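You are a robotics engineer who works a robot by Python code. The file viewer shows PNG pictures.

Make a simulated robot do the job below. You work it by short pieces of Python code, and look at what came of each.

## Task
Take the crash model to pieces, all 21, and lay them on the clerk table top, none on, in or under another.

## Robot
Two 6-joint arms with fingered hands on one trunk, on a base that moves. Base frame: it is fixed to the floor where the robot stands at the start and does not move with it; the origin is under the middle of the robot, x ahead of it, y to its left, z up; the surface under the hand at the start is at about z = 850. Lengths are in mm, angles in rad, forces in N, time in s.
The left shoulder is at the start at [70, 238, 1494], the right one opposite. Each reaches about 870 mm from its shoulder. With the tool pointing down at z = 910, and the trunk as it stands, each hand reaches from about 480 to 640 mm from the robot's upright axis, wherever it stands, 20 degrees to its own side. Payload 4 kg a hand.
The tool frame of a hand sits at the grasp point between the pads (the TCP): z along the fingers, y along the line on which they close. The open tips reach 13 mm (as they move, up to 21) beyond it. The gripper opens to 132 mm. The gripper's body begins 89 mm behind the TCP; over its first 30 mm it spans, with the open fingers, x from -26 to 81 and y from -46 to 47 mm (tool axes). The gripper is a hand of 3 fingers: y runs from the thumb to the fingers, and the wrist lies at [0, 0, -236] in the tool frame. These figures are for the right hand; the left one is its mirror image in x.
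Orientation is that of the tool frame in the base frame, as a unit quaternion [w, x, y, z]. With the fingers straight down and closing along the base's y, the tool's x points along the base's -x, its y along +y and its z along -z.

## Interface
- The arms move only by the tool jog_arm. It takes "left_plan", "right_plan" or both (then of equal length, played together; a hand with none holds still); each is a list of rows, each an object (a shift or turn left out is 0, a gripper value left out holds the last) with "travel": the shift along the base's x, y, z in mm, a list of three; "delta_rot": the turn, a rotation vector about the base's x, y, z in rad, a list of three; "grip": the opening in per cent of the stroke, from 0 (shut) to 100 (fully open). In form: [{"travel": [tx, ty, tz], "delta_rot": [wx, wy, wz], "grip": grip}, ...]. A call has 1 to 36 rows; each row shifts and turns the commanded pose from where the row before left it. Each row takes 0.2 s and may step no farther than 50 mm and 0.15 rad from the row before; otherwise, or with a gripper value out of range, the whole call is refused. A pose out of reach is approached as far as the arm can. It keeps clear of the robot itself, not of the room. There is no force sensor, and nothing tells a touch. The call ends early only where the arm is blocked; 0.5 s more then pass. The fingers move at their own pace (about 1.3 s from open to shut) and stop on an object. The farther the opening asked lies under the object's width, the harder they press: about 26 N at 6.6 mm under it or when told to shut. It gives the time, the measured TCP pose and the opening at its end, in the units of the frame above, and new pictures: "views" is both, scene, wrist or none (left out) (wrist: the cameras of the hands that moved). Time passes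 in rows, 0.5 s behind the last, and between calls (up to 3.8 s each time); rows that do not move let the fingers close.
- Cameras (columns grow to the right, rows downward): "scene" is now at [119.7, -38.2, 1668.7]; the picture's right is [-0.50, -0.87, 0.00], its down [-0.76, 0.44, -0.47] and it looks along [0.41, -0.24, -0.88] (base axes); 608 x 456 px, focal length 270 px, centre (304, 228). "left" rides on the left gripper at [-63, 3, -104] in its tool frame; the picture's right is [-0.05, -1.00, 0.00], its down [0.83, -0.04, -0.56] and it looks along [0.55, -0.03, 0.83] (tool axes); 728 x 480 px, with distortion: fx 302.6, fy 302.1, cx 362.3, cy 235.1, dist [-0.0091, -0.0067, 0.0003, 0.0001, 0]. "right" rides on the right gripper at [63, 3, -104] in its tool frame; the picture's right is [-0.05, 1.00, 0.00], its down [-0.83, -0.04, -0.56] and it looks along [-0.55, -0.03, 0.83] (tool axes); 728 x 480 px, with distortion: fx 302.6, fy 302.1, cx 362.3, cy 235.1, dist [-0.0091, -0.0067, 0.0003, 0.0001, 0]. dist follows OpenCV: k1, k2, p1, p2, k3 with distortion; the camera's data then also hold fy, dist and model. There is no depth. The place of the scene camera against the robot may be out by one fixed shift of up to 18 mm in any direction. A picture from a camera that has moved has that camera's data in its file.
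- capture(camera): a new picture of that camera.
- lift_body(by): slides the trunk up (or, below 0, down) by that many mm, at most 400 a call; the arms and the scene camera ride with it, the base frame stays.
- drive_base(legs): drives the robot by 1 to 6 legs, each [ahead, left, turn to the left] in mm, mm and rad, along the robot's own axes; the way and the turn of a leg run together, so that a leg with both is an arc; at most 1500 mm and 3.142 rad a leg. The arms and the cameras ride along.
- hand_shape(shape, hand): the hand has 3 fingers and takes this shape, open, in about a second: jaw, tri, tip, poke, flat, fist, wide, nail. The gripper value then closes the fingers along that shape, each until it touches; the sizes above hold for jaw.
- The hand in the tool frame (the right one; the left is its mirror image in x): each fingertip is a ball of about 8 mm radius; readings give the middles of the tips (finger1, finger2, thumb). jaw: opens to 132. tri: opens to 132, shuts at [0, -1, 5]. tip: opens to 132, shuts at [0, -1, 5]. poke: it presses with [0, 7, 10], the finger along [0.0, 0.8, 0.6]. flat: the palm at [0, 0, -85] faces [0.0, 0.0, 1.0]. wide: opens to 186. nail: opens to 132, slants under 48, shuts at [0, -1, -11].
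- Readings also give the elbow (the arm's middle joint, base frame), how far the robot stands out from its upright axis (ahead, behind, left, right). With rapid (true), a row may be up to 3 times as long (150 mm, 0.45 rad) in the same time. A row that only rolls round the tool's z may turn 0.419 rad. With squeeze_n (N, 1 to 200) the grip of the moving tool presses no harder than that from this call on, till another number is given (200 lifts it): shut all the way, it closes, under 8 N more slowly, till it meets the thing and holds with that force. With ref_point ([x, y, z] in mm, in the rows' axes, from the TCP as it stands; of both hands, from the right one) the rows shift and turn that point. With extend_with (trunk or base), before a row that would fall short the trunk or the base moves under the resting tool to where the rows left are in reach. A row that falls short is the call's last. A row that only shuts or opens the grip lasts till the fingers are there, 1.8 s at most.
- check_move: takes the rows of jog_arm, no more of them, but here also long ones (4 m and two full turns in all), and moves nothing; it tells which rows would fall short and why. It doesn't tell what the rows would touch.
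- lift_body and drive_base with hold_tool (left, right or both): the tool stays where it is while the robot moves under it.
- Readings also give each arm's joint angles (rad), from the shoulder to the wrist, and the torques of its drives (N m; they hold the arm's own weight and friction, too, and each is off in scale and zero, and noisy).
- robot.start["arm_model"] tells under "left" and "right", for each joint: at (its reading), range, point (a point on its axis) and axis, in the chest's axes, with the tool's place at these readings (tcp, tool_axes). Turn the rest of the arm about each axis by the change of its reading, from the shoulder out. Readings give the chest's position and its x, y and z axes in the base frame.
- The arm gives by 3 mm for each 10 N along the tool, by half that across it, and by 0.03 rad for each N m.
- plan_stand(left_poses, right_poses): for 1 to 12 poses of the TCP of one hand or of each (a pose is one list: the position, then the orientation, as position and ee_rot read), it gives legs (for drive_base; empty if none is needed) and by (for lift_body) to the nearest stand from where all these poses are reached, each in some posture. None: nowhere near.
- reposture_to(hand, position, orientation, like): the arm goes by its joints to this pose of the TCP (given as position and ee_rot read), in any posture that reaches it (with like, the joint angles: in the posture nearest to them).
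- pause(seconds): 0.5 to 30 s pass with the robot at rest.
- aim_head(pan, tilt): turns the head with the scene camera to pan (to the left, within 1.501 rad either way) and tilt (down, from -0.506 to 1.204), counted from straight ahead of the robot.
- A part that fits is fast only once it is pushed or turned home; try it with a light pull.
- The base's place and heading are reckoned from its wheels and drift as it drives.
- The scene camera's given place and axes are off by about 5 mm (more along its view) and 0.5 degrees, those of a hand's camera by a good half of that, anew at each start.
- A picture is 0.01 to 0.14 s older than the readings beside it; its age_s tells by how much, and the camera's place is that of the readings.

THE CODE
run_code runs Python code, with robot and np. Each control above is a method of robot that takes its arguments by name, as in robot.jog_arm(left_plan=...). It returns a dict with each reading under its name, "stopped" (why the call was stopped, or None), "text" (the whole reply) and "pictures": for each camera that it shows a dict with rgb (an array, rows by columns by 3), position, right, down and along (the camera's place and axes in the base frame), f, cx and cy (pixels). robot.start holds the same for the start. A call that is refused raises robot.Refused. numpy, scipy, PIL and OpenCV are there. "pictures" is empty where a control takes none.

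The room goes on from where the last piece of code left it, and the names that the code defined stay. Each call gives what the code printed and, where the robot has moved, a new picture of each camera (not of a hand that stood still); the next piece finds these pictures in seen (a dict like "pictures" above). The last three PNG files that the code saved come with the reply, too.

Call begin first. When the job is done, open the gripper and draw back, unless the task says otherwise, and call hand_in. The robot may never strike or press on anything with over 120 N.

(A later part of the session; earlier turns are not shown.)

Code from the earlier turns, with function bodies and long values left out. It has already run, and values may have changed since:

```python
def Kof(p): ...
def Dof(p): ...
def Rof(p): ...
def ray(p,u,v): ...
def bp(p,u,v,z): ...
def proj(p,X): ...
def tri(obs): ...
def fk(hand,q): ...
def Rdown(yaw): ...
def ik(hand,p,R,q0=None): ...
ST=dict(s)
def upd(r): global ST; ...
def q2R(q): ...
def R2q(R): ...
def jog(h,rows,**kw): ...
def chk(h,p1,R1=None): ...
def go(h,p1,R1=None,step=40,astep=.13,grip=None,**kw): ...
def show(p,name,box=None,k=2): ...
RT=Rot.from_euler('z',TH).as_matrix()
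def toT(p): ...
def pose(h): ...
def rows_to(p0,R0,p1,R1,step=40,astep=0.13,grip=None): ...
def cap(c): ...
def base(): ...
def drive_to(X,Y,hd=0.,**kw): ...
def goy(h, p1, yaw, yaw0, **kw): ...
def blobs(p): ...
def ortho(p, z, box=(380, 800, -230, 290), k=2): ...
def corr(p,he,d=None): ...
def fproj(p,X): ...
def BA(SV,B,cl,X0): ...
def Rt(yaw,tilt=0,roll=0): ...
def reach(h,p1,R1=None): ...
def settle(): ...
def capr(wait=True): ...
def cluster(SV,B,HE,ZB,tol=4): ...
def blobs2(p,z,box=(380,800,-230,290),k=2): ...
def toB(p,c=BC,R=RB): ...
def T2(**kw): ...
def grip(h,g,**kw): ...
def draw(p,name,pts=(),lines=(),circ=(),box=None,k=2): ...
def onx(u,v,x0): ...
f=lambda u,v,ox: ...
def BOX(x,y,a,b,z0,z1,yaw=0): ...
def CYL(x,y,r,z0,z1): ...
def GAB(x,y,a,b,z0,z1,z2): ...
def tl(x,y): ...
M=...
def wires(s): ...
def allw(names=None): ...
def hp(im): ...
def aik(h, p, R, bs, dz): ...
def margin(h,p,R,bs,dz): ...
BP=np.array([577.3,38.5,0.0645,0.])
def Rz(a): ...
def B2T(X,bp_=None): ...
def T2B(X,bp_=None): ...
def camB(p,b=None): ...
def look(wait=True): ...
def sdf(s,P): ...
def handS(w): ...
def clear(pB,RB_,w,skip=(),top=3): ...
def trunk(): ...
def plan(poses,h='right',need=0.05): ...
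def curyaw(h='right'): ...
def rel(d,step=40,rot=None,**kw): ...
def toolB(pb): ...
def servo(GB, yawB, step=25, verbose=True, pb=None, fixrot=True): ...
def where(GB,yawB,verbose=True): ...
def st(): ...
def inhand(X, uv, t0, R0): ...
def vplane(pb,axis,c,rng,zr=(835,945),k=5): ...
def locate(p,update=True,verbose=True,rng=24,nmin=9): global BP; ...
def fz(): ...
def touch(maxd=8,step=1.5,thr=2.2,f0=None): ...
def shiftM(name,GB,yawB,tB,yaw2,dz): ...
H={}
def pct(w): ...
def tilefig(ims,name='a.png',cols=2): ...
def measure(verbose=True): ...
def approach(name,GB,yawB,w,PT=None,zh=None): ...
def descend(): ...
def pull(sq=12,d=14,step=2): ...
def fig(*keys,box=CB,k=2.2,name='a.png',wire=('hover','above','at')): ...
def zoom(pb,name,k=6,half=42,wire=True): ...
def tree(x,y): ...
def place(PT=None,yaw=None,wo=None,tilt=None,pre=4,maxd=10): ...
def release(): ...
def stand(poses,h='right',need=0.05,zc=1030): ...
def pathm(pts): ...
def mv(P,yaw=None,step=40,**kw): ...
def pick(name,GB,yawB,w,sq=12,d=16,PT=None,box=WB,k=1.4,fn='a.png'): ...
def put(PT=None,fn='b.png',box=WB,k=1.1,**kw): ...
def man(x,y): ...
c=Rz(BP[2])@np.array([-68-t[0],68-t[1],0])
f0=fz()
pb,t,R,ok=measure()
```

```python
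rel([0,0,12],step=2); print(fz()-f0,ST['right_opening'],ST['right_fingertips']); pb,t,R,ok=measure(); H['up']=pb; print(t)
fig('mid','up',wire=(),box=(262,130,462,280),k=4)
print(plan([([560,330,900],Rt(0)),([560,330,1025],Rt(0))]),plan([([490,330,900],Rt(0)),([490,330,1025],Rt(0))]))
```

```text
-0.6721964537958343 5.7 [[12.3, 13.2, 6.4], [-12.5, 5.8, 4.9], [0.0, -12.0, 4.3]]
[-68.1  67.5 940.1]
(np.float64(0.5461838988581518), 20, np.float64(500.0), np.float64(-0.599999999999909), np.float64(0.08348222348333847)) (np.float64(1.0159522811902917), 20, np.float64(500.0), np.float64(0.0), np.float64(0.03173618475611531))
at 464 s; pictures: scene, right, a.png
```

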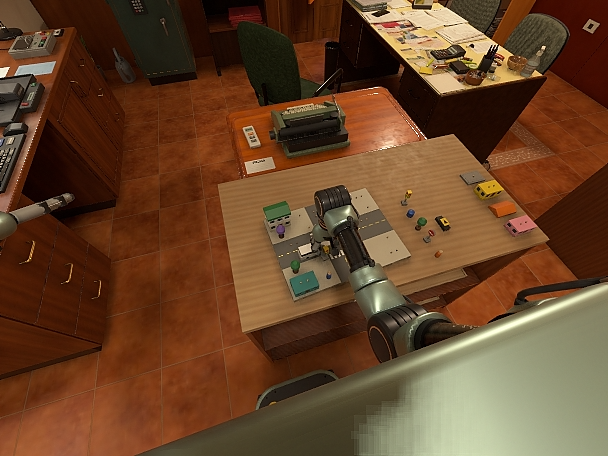

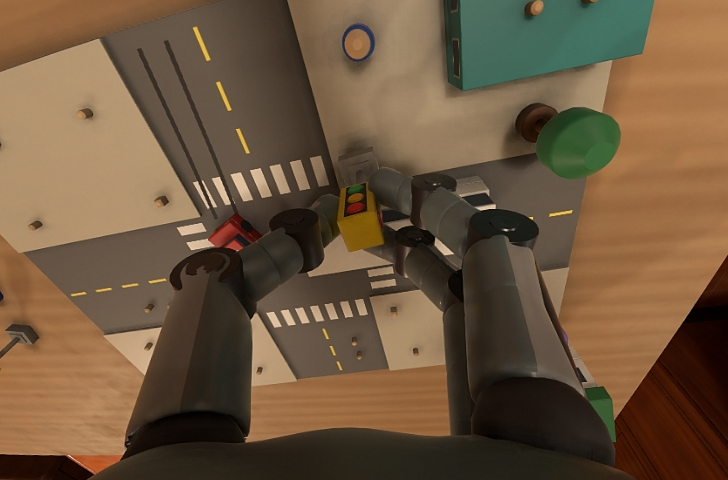

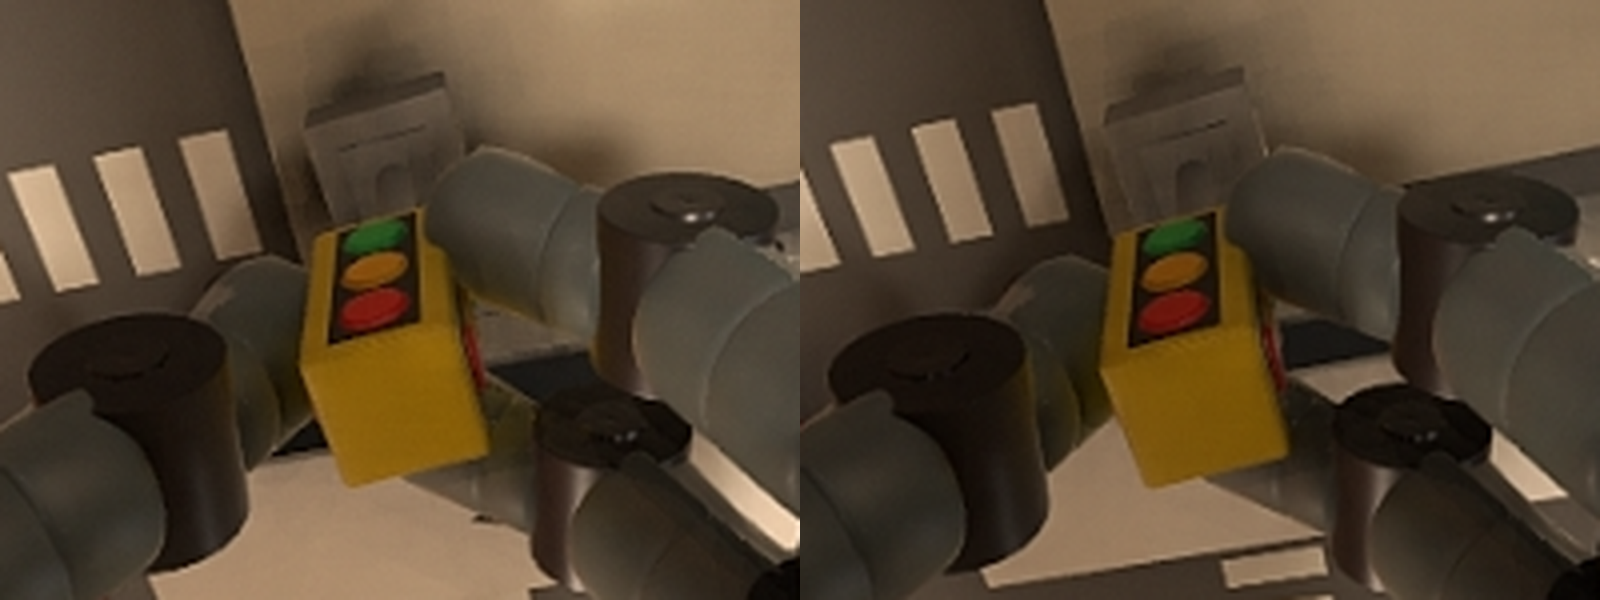

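```python
def plan(poses,h='right',need=0.05):
    b=base(); z0=trunk(); best=None
    for X in sorted({0,20,45,68,round(float(min(b[0],70)))}):
        for Y in np.r_[b[1],np.arange(-300,541,20)]:
            for dz in np.r_[z0,np.arange(0,-161,-20)]:
                m=min(margin(h,p,R,(X,Y),dz) for p,R in poses)
                if m<0: continue
                mv_=np.hypot(X-b[0],Y-b[1]); c=mv_/600+(0.15 if mv_>3 else 0)+abs(dz-z0)/600+20*max(0,need-m)+2*max(0,.12-m)
                if best is None or c<best[0]: best=(c,X,Y,dz,m)
    return best
H['t']=np.array([-68,68,924.3])
ok=place(PT=(505,332),yaw=0,wo=42); fig('up','over','down',wire=(),box=(262,130,462,280),k=3); print(ok,ST['right_opening'])
```

```text
place clear [('tree2', 53.7), ('tree2', 60.4), ('tree2', 68.5)]
stand 0 520 -2 margin 0.11
base [ -3.2 514.5] 0.003
trunk -1 tcp [ 482.3  317.1 1022.4]
  over, open 5.7
  expect 906.3
  touch [(908.3, -0.7), (906.8, 0.0), (904.3, -0.6), (904.4, 0.7), (903.0, 1.4), (902.7, 3.7)]
True 5.3
at 477 s; pictures: scene, right, left, a.png
```

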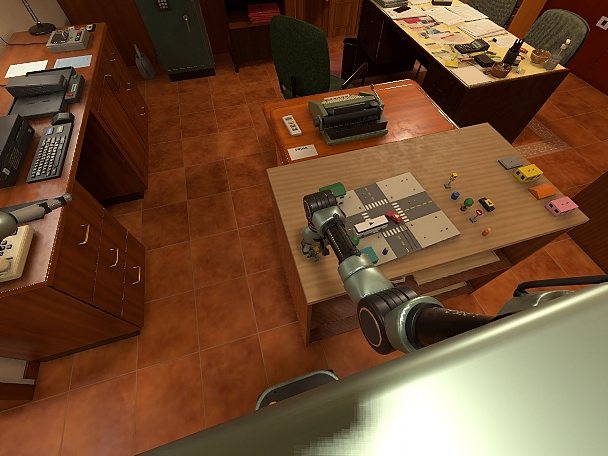

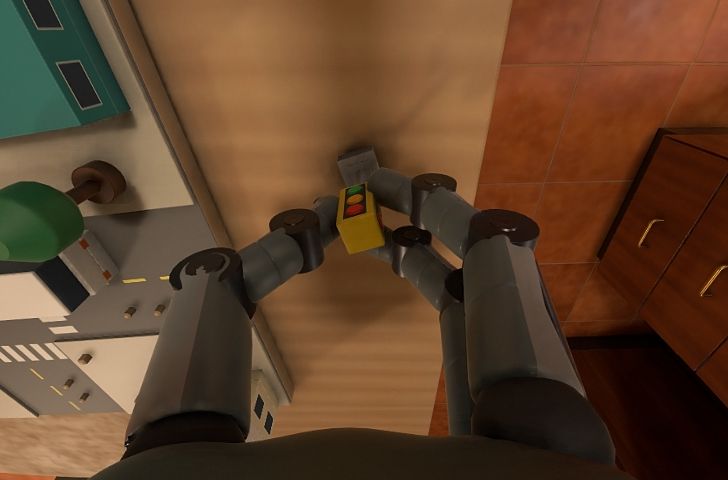

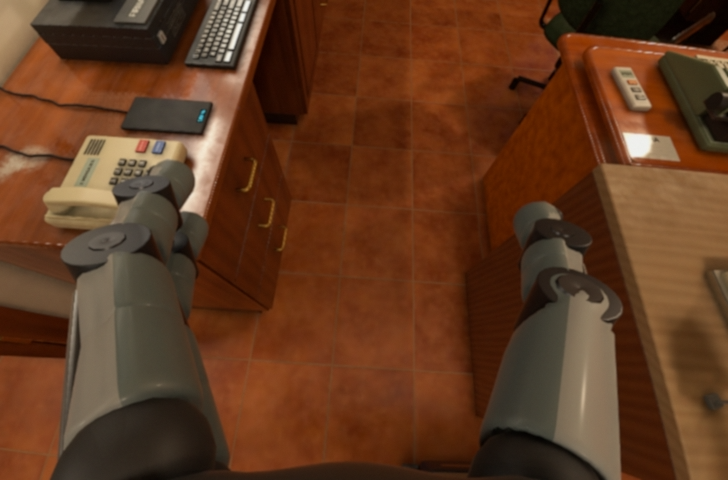

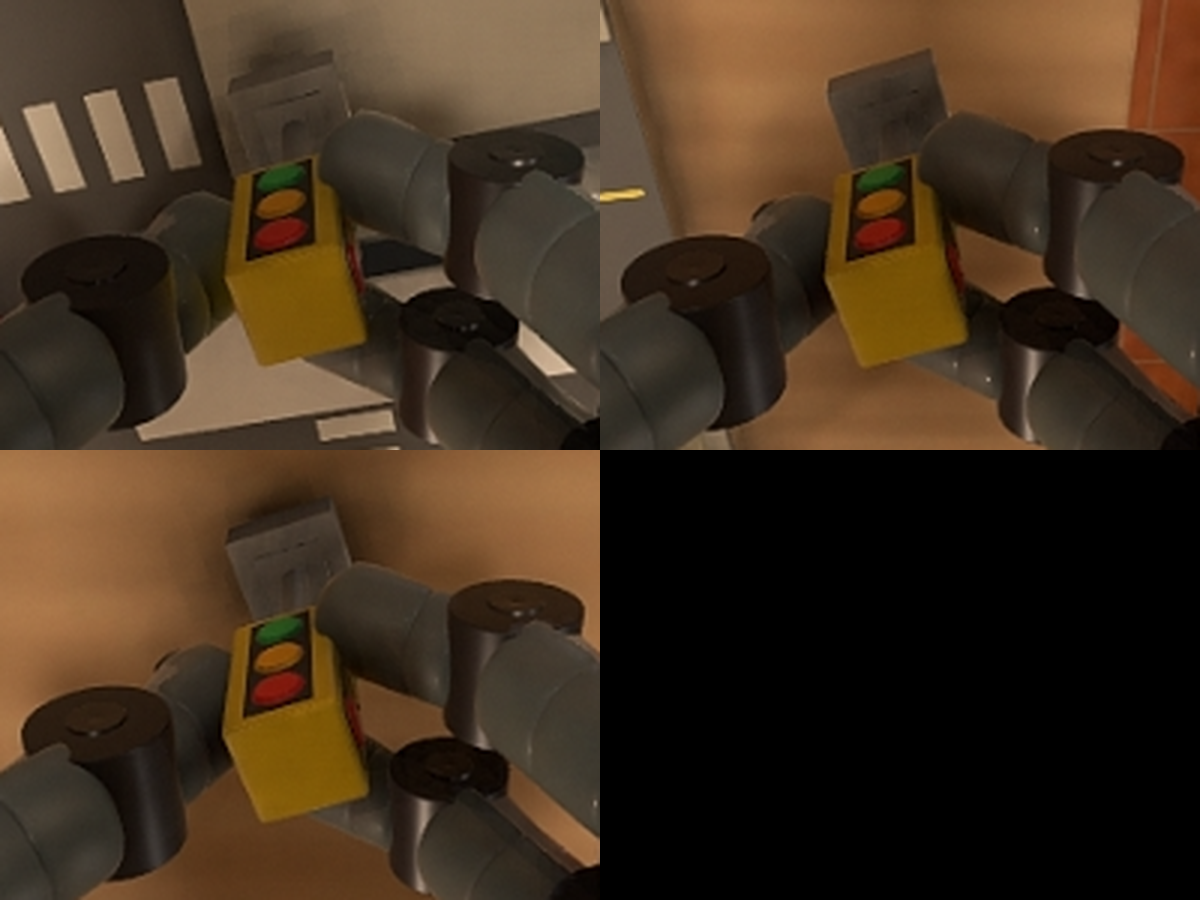

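```python
release(); fig('open','after',wire=('after',),box=(232,60,492,280),k=2.5,name='b.png')
pick('tree2',[-70.2,171-1.8,914],0,50,sq=10,d=14,PT=(570,335),box=(232,90,492,290),k=2.4)
```

```text
done 11 tl2
clear [('teal', 11.5), ('teal', 20.6), ('teal', 33.3), ('teal', 61.5)] own 10.1
stand -3 514 -20 margin 0.11
trunk -17 tcp [ 516.8  313.7 1029.8]
board 22/23: d=(0.9 -1.3 0.0006 z-0.5) tilt(-0.001 0.002) res 0.10
  above True [ 0.4  1.5 -1.9]
  at True [-0.5 -1.2  0. ]
  closed 23.0 [[12.1, 18.6, 5.4], [-12.6, 17.8, 5.2], [0.6, -19.6, 3.2]]
board 15/16: d=(0.7 -1.6 -0.0015 z-0.4) tilt(-0.001 -0.001) res 0.16
  load [0.0, -0.4, -0.0] open 23.0 [[12.1, 18.6, 5.4], [-12.6, 17.8, 5.2], [0.6, -19.6, 3.2]]
at 494 s; pictures: scene, right, left, b.png, a.png
```

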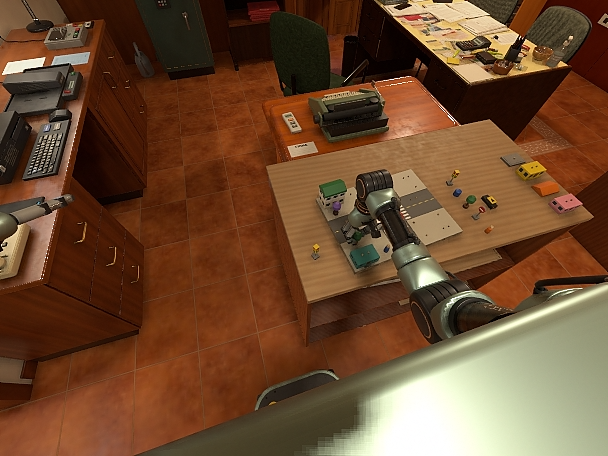

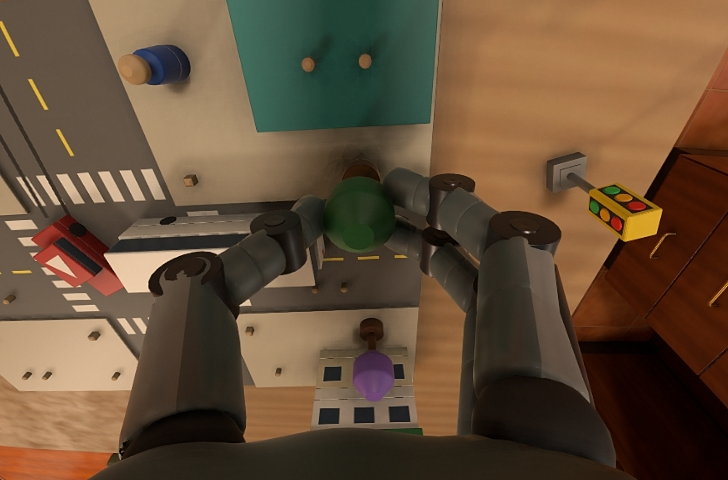

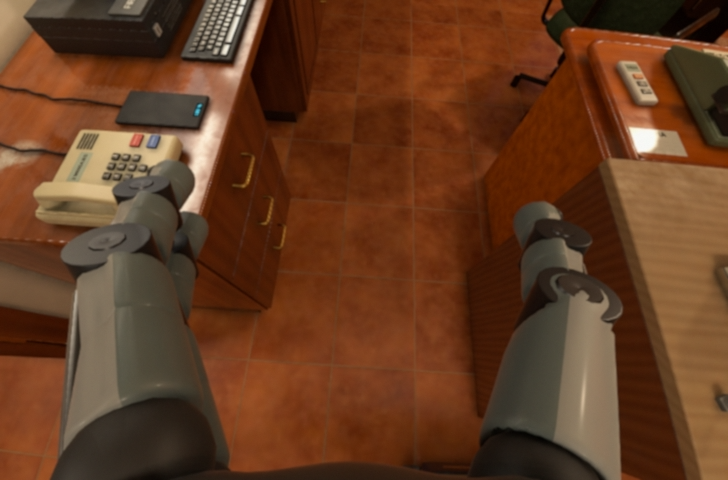

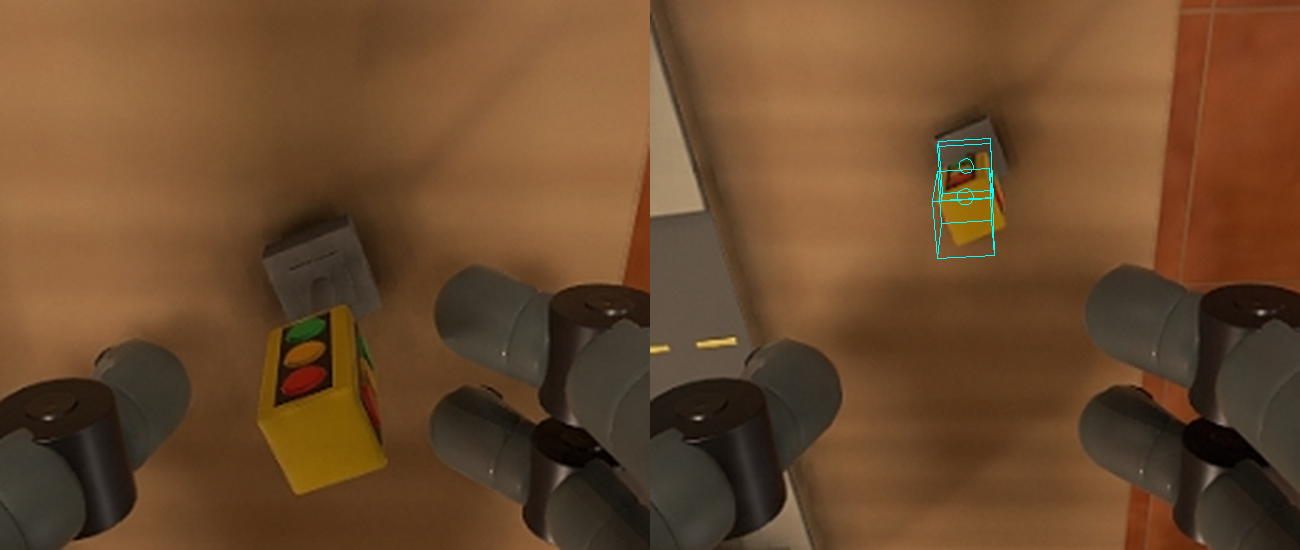

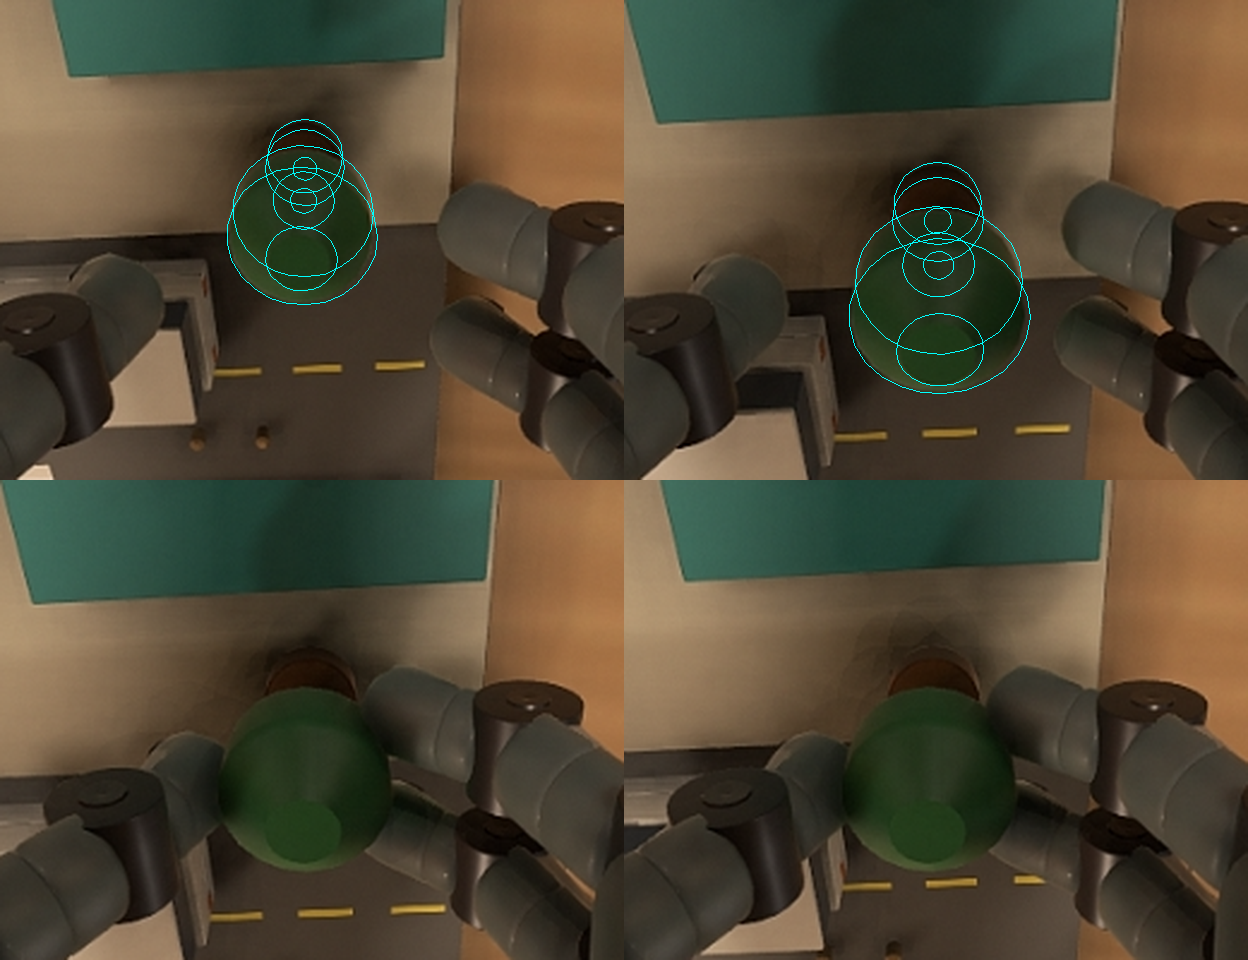

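```python
put(tilt=[0.025,0,0],box=(182,60,542,330),k=1.3)
pick('groof',[126.5,162,952],-np.pi,104,sq=12)
```

```text
place clear [('tl2', 42.1), ('tl2', 42.1), ('tl2', 43.6)]
  over, open 23.0
  expect 896.0
  touch [(897.9, -1.0), (896.5, -0.3), (894.6, -1.0), (894.1, 1.9), (893.7, 3.8)]
done 12 tree2
clear [('gup', 15.5), ('gup', 24.9), ('gup', 37.4), ('gup', 65.2)] own 11.2
stand 68 514 -60 margin 0.13
base [ 72.6 511.6] -0.006
trunk -60 tcp [ 652.6  313.4 1028.6]
board 21/22: d=(1.0 2.5 -0.0002 z-0.8) tilt(0.001 -0.002) res 0.08
  above True [-1.5 -0.1 -1.3]
  at True [1.2 0.4 0. ]
  closed 75.9 [[12.6, 45.3, 5.3], [-11.4, 45.6, 5.2], [0.0, -47.9, 3.7]]
board 14/17: d=(0.6 -0.2 0.0010 z0.1) tilt(0.001 0.001) res 0.08
  load [0.2, 0.7, 0.7] open 75.8 [[12.6, 45.3, 5.3], [-11.4, 45.6, 5.2], [-0.5, -49.5, 4.1]]
at 528 s; pictures: scene, right, left, b.png, a.png
```

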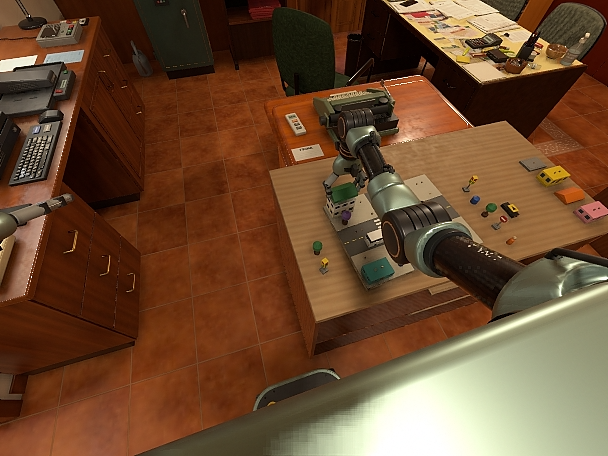

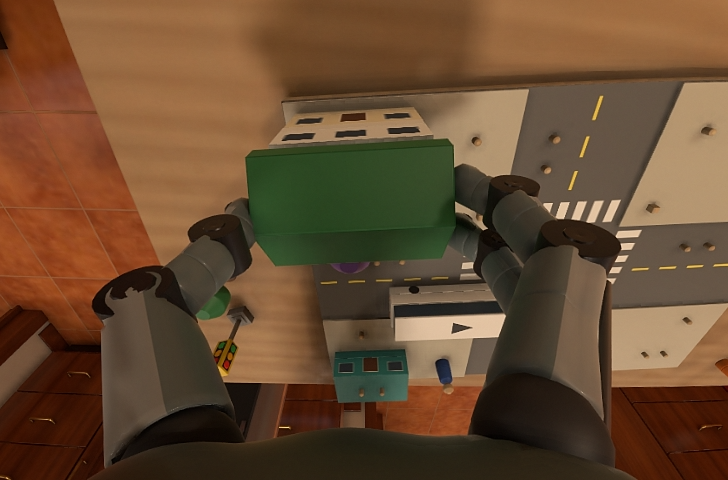

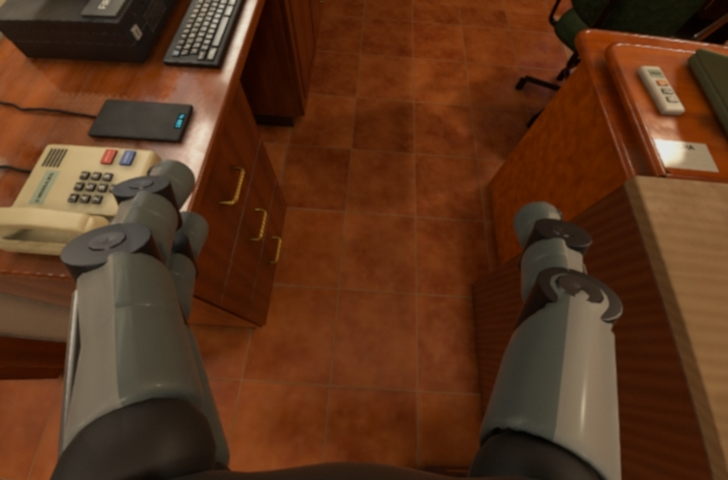

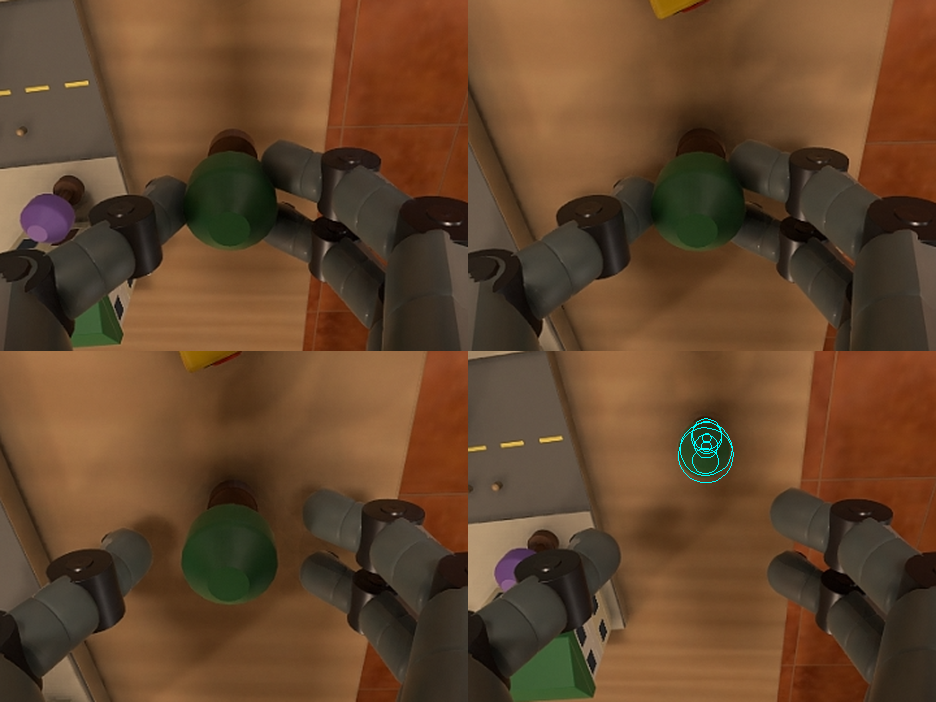

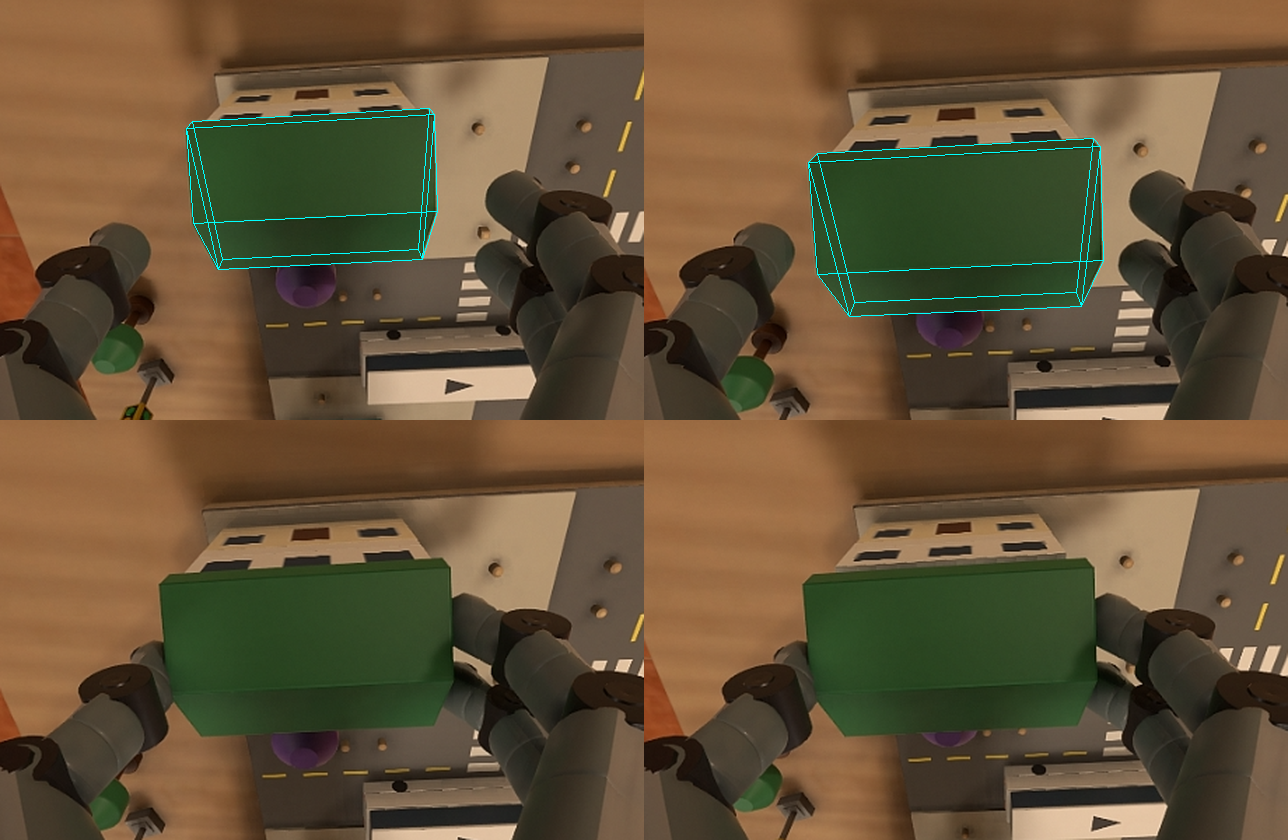

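```python
put((675,-478),pre=5,wo=100)
M['gup']+=[CYL(126.5,162+s_*10.5,2.5,937,944) for s_ in(1,-1)]
pick('gup',[126.5,162,928],-np.pi,100,sq=14)
```

```text
place clear [('flat', 21.2), ('flat', 29.2), ('flat', 43.7)]
stand 70 -60 -140 margin 0.06
base [ 64.2 -63.4] -0.007
trunk -138 tcp [ 707.7 -364.3 1021.6]
locate: too few 3
  over, open 75.7
  expect 863.6
  touch [(867.6, -0.8), (867.3, -0.3), (865.5, 0.2), (865.3, 0.7), (865.1, 4.0)]
locate: too few 3
done 13 groof
clear [('glow', 20.6), ('glow', 32.9), ('glow', 46.6), ('glow', 75.3)] own 11.2
stand 45 380 -137 margin 0.11
base [ 42.8 384.2] 0.005
trunk -138 tcp [ 666.8  -30.  1031.4]
board 19/20: d=(-3.0 1.6 0.0034 z-0.2) tilt(-0.000 0.001) res 0.05
  above True [-0.8 -2.6 -1.2]
  at True [-0.9  0.  -0.5]
  closed 72.1 [[11.8, 43.9, 4.7], [-12.2, 44.1, 5.5], [-0.3, -45.4, 3.7]]
board 19/23: d=(-0.3 -1.4 -0.0012 z0.1) tilt(0.000 -0.001) res 0.15
  load [2.1, 0.5, 0.1] open 72.1 [[11.8, 43.9, 4.7], [-12.2, 44.1, 5.5], [-0.3, -45.4, 3.7]]
at 566 s; pictures: scene, right, left, b.png, a.png
```

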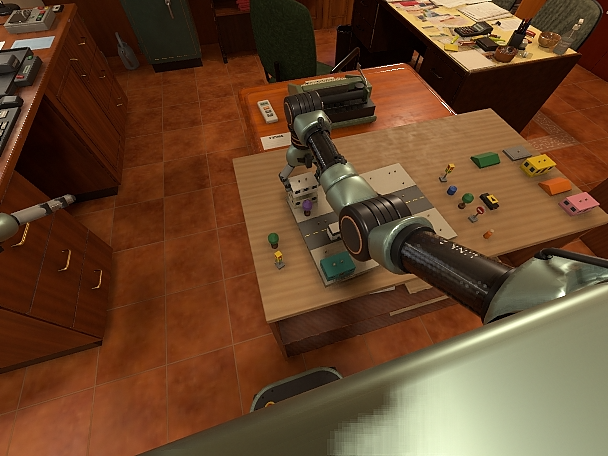

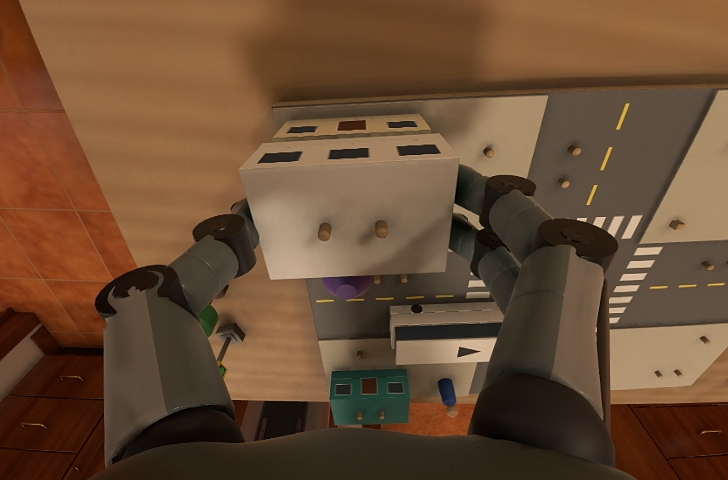

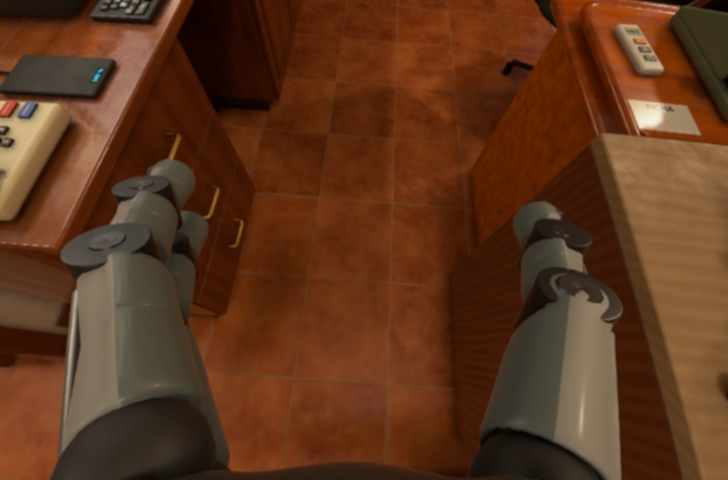

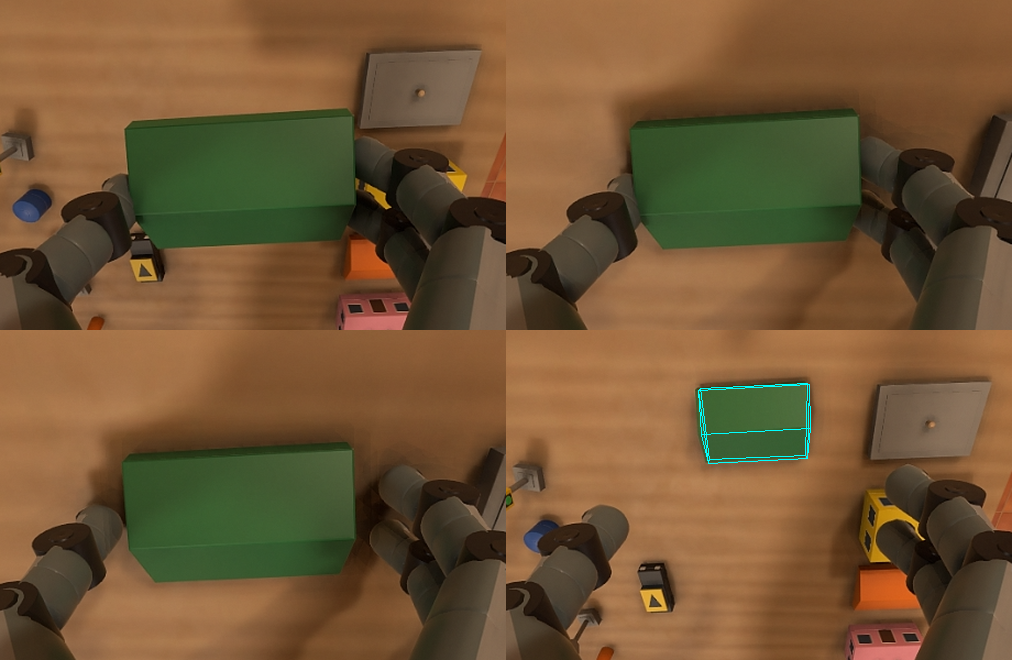

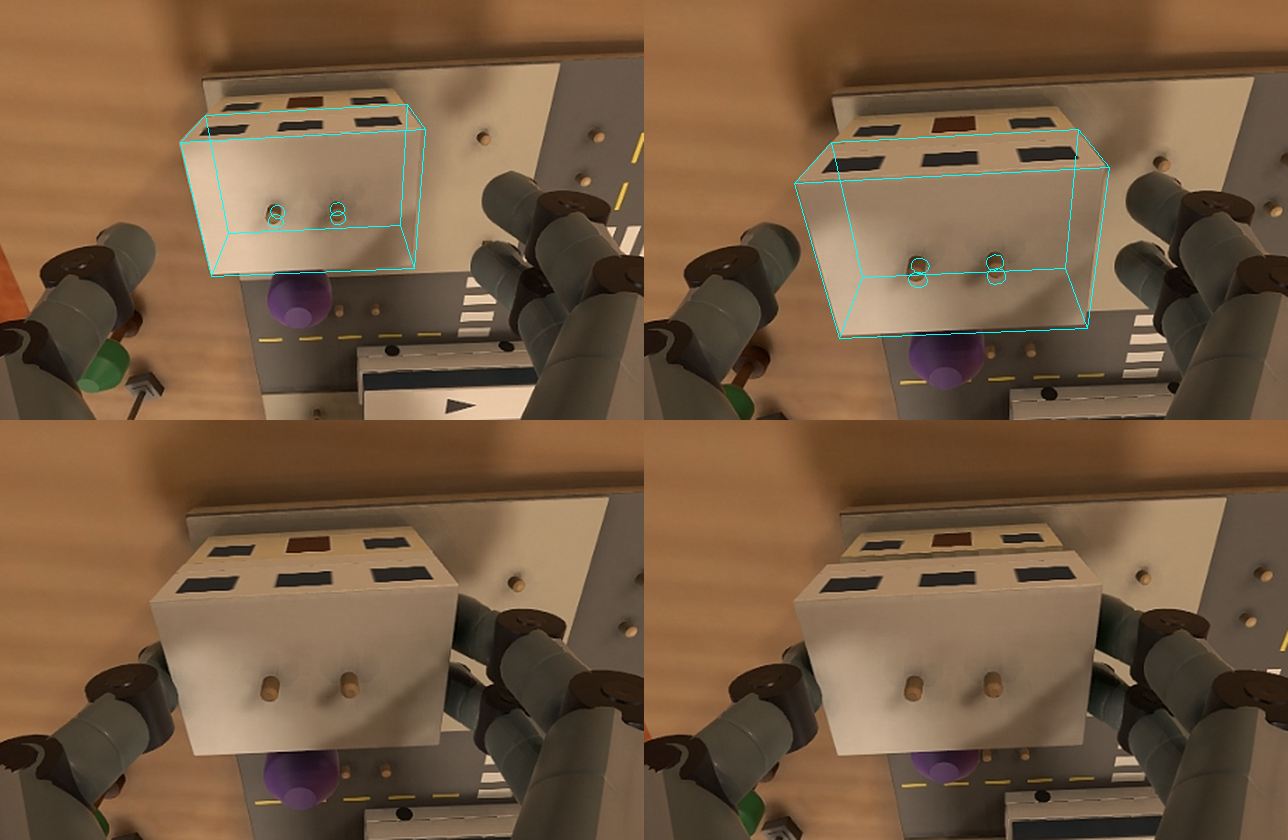

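```python
put((590,-478),wo=96)
M['glow']+=[CYL(126.5,162+s_*10.5,2.5,902,909) for s_ in(1,-1)]
pick('tree3',[70.2,170.3+1.0,914],-np.pi,50,sq=10,d=14,PT=(635,335),box=(232,90,492,290),k=2.4)
```

```text
place clear [('yellow', 21.5), ('yellow', 26.2), ('yellow', 33.3)]
stand 68 80 -137 margin 0.13
base [70.2 74.6] 0.01
trunk -138 tcp [ 707.7 -117.7 1019.7]
locate: too few 0
  over, open 72.1
  expect 874.1
  touch [(877.5, 0.9), (875.9, -1.1), (875.0, 0.0), (872.6, -0.1), (872.4, 2.1), (872.2, 5.4)]
locate: too few 0
done 14 gup
clear [('glow', 11.4), ('glow', 20.5), ('glow', 33.2), ('glow', 61.4)] own 10.5
stand 20 500 -100 margin 0.09
base [ 20.4 498.2] 0.011
trunk -101 tcp [ 538.9  -60.7 1030. ]
board 25/28: d=(-0.3 2.6 0.0002 z0.5) tilt(-0.000 0.000) res 0.10
  above True [-0.4 -0.4  0.3]
  at True [ 0.1  0.2 -0.3]
  closed 23.0 [[11.8, 19.3, 4.5], [-12.7, 17.8, 5.1], [0.7, -20.7, 3.9]]
board 17/21: d=(-1.4 0.2 0.0006 z0.5) tilt(0.001 0.001) res 0.09
  load [0.3, 0.4, 0.4] open 22.1 [[11.8, 19.3, 4.5], [-12.7, 17.8, 5.1], [0.7, -20.7, 3.9]]
at 604 s; pictures: scene, right, left, b.png, a.png
```

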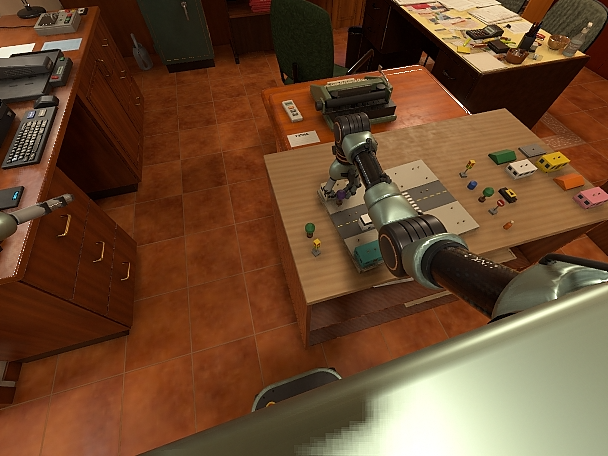

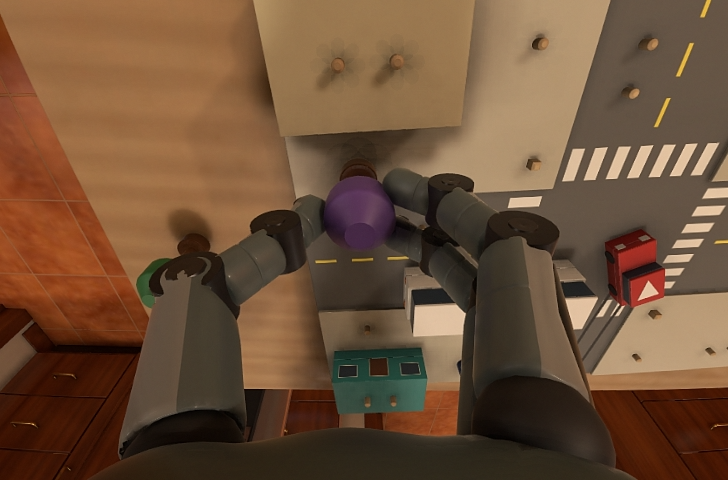

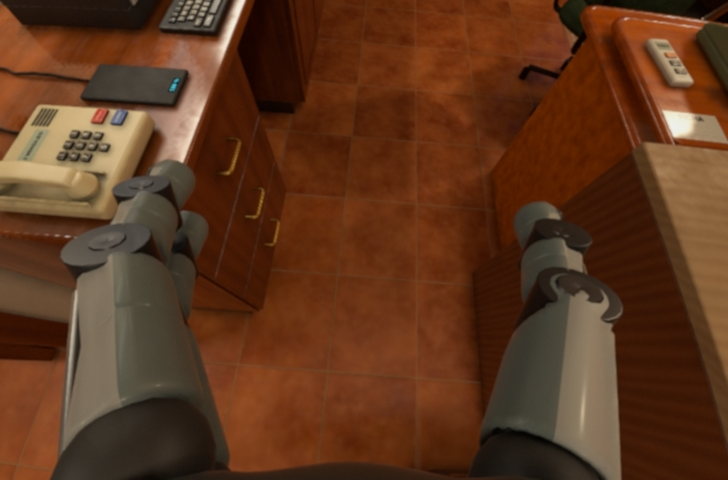

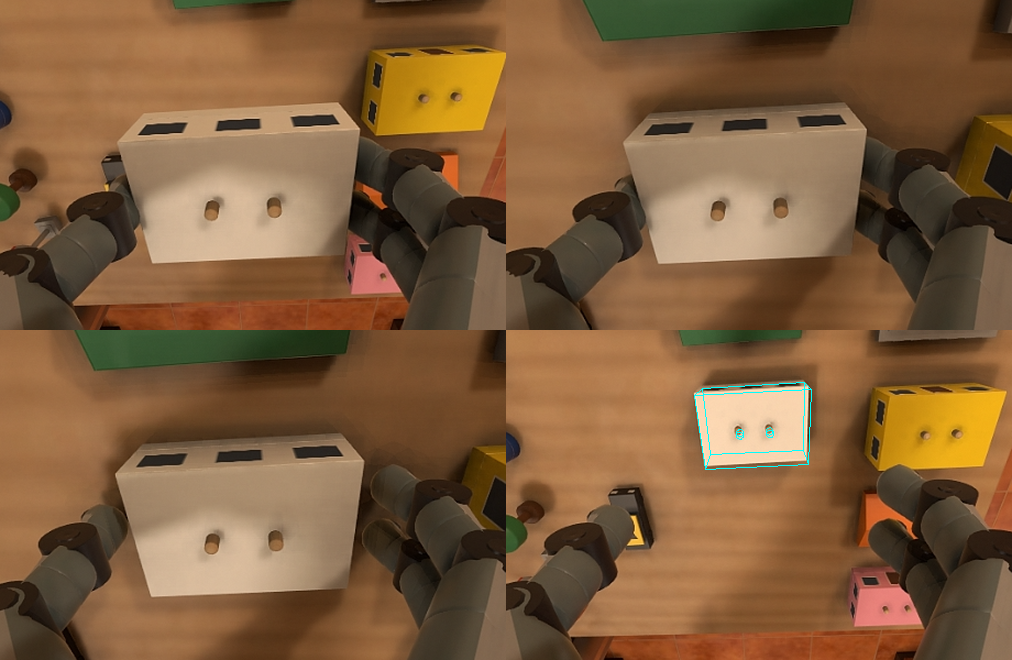

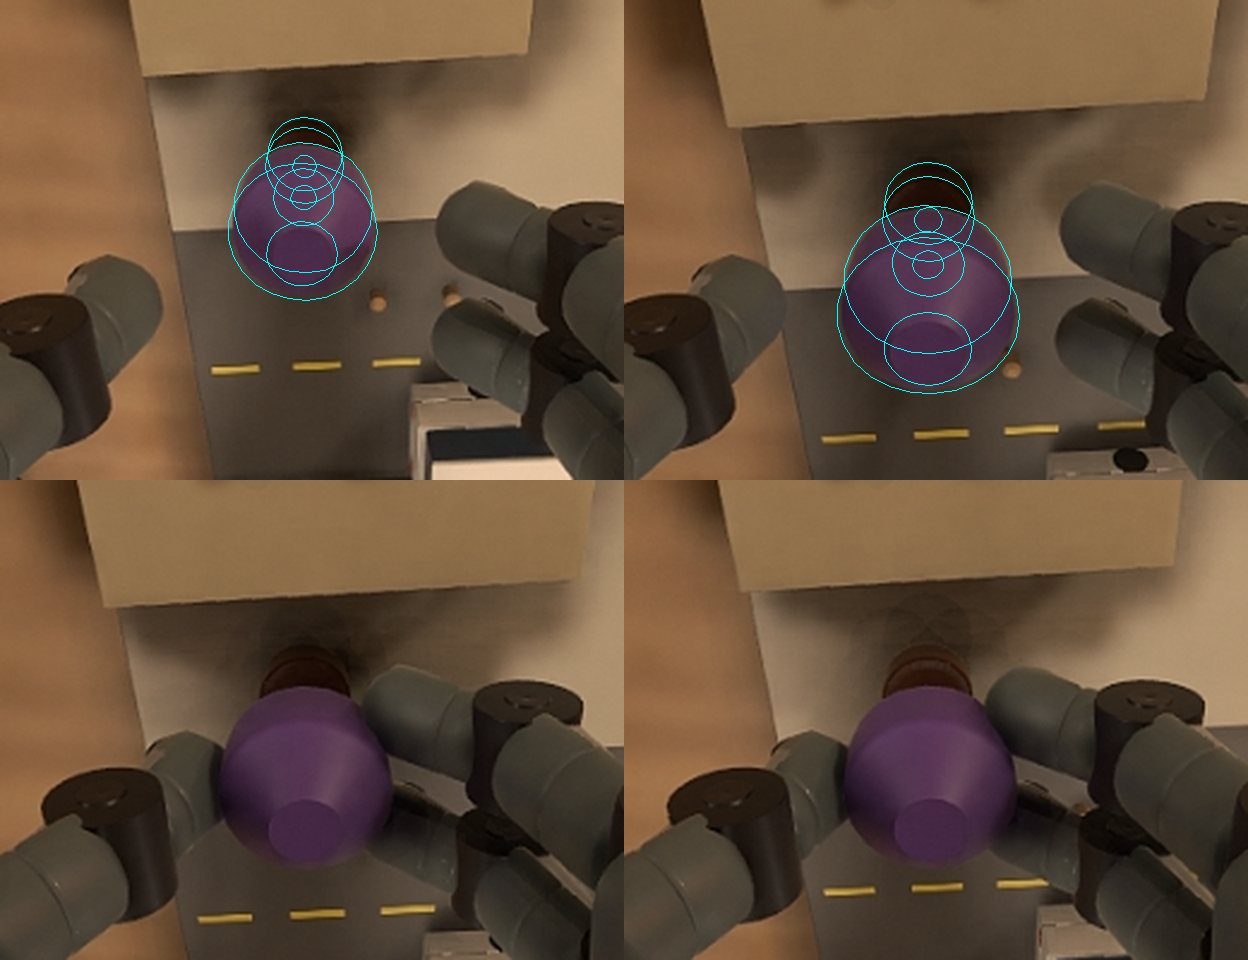

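```python
put(box=(182,60,542,330),k=1.3)
pick('glow',[126.5,162,894],-np.pi,100,sq=14)
```

```text
place clear [('glow', 31.4), ('glow', 38.9), ('glow', 51.2)]
  over, open 21.7
  expect 895.7
  touch [(897.4, -0.3), (896.4, -0.3), (895.3, 0.7), (894.9, 2.9)]
done 15 tree3
clear [('tree3', 52.3), ('tree3', 56.0), ('tree3', 60.1), ('tree3', 73.8)] own 11.2
stand 68 500 -100 margin 0.11
base [ 65.5 499.9] 0.01
trunk -102 tcp [ 690.1  300.7 1028. ]
board 21/24: d=(0.7 0.3 -0.0005 z-0.1) tilt(0.002 0.002) res 0.05
  above True [-1.9 -0.9 -1.1]
  at True [ 0.2  0.6 -0.1]
  closed 72.1 [[11.8, 44.9, 4.8], [-12.5, 43.8, 5.1], [-0.2, -46.2, 3.6]]
board 18/21: d=(-1.0 1.9 -0.0006 z-0.3) tilt(0.002 0.003) res 0.12
  load [1.1, 0.8, -1.3] open 72.1 [[11.8, 44.9, 4.8], [-12.5, 43.8, 5.1], [0.2, -45.1, 3.9]]
at 632 s; pictures: scene, right, left, b.png, a.png
```

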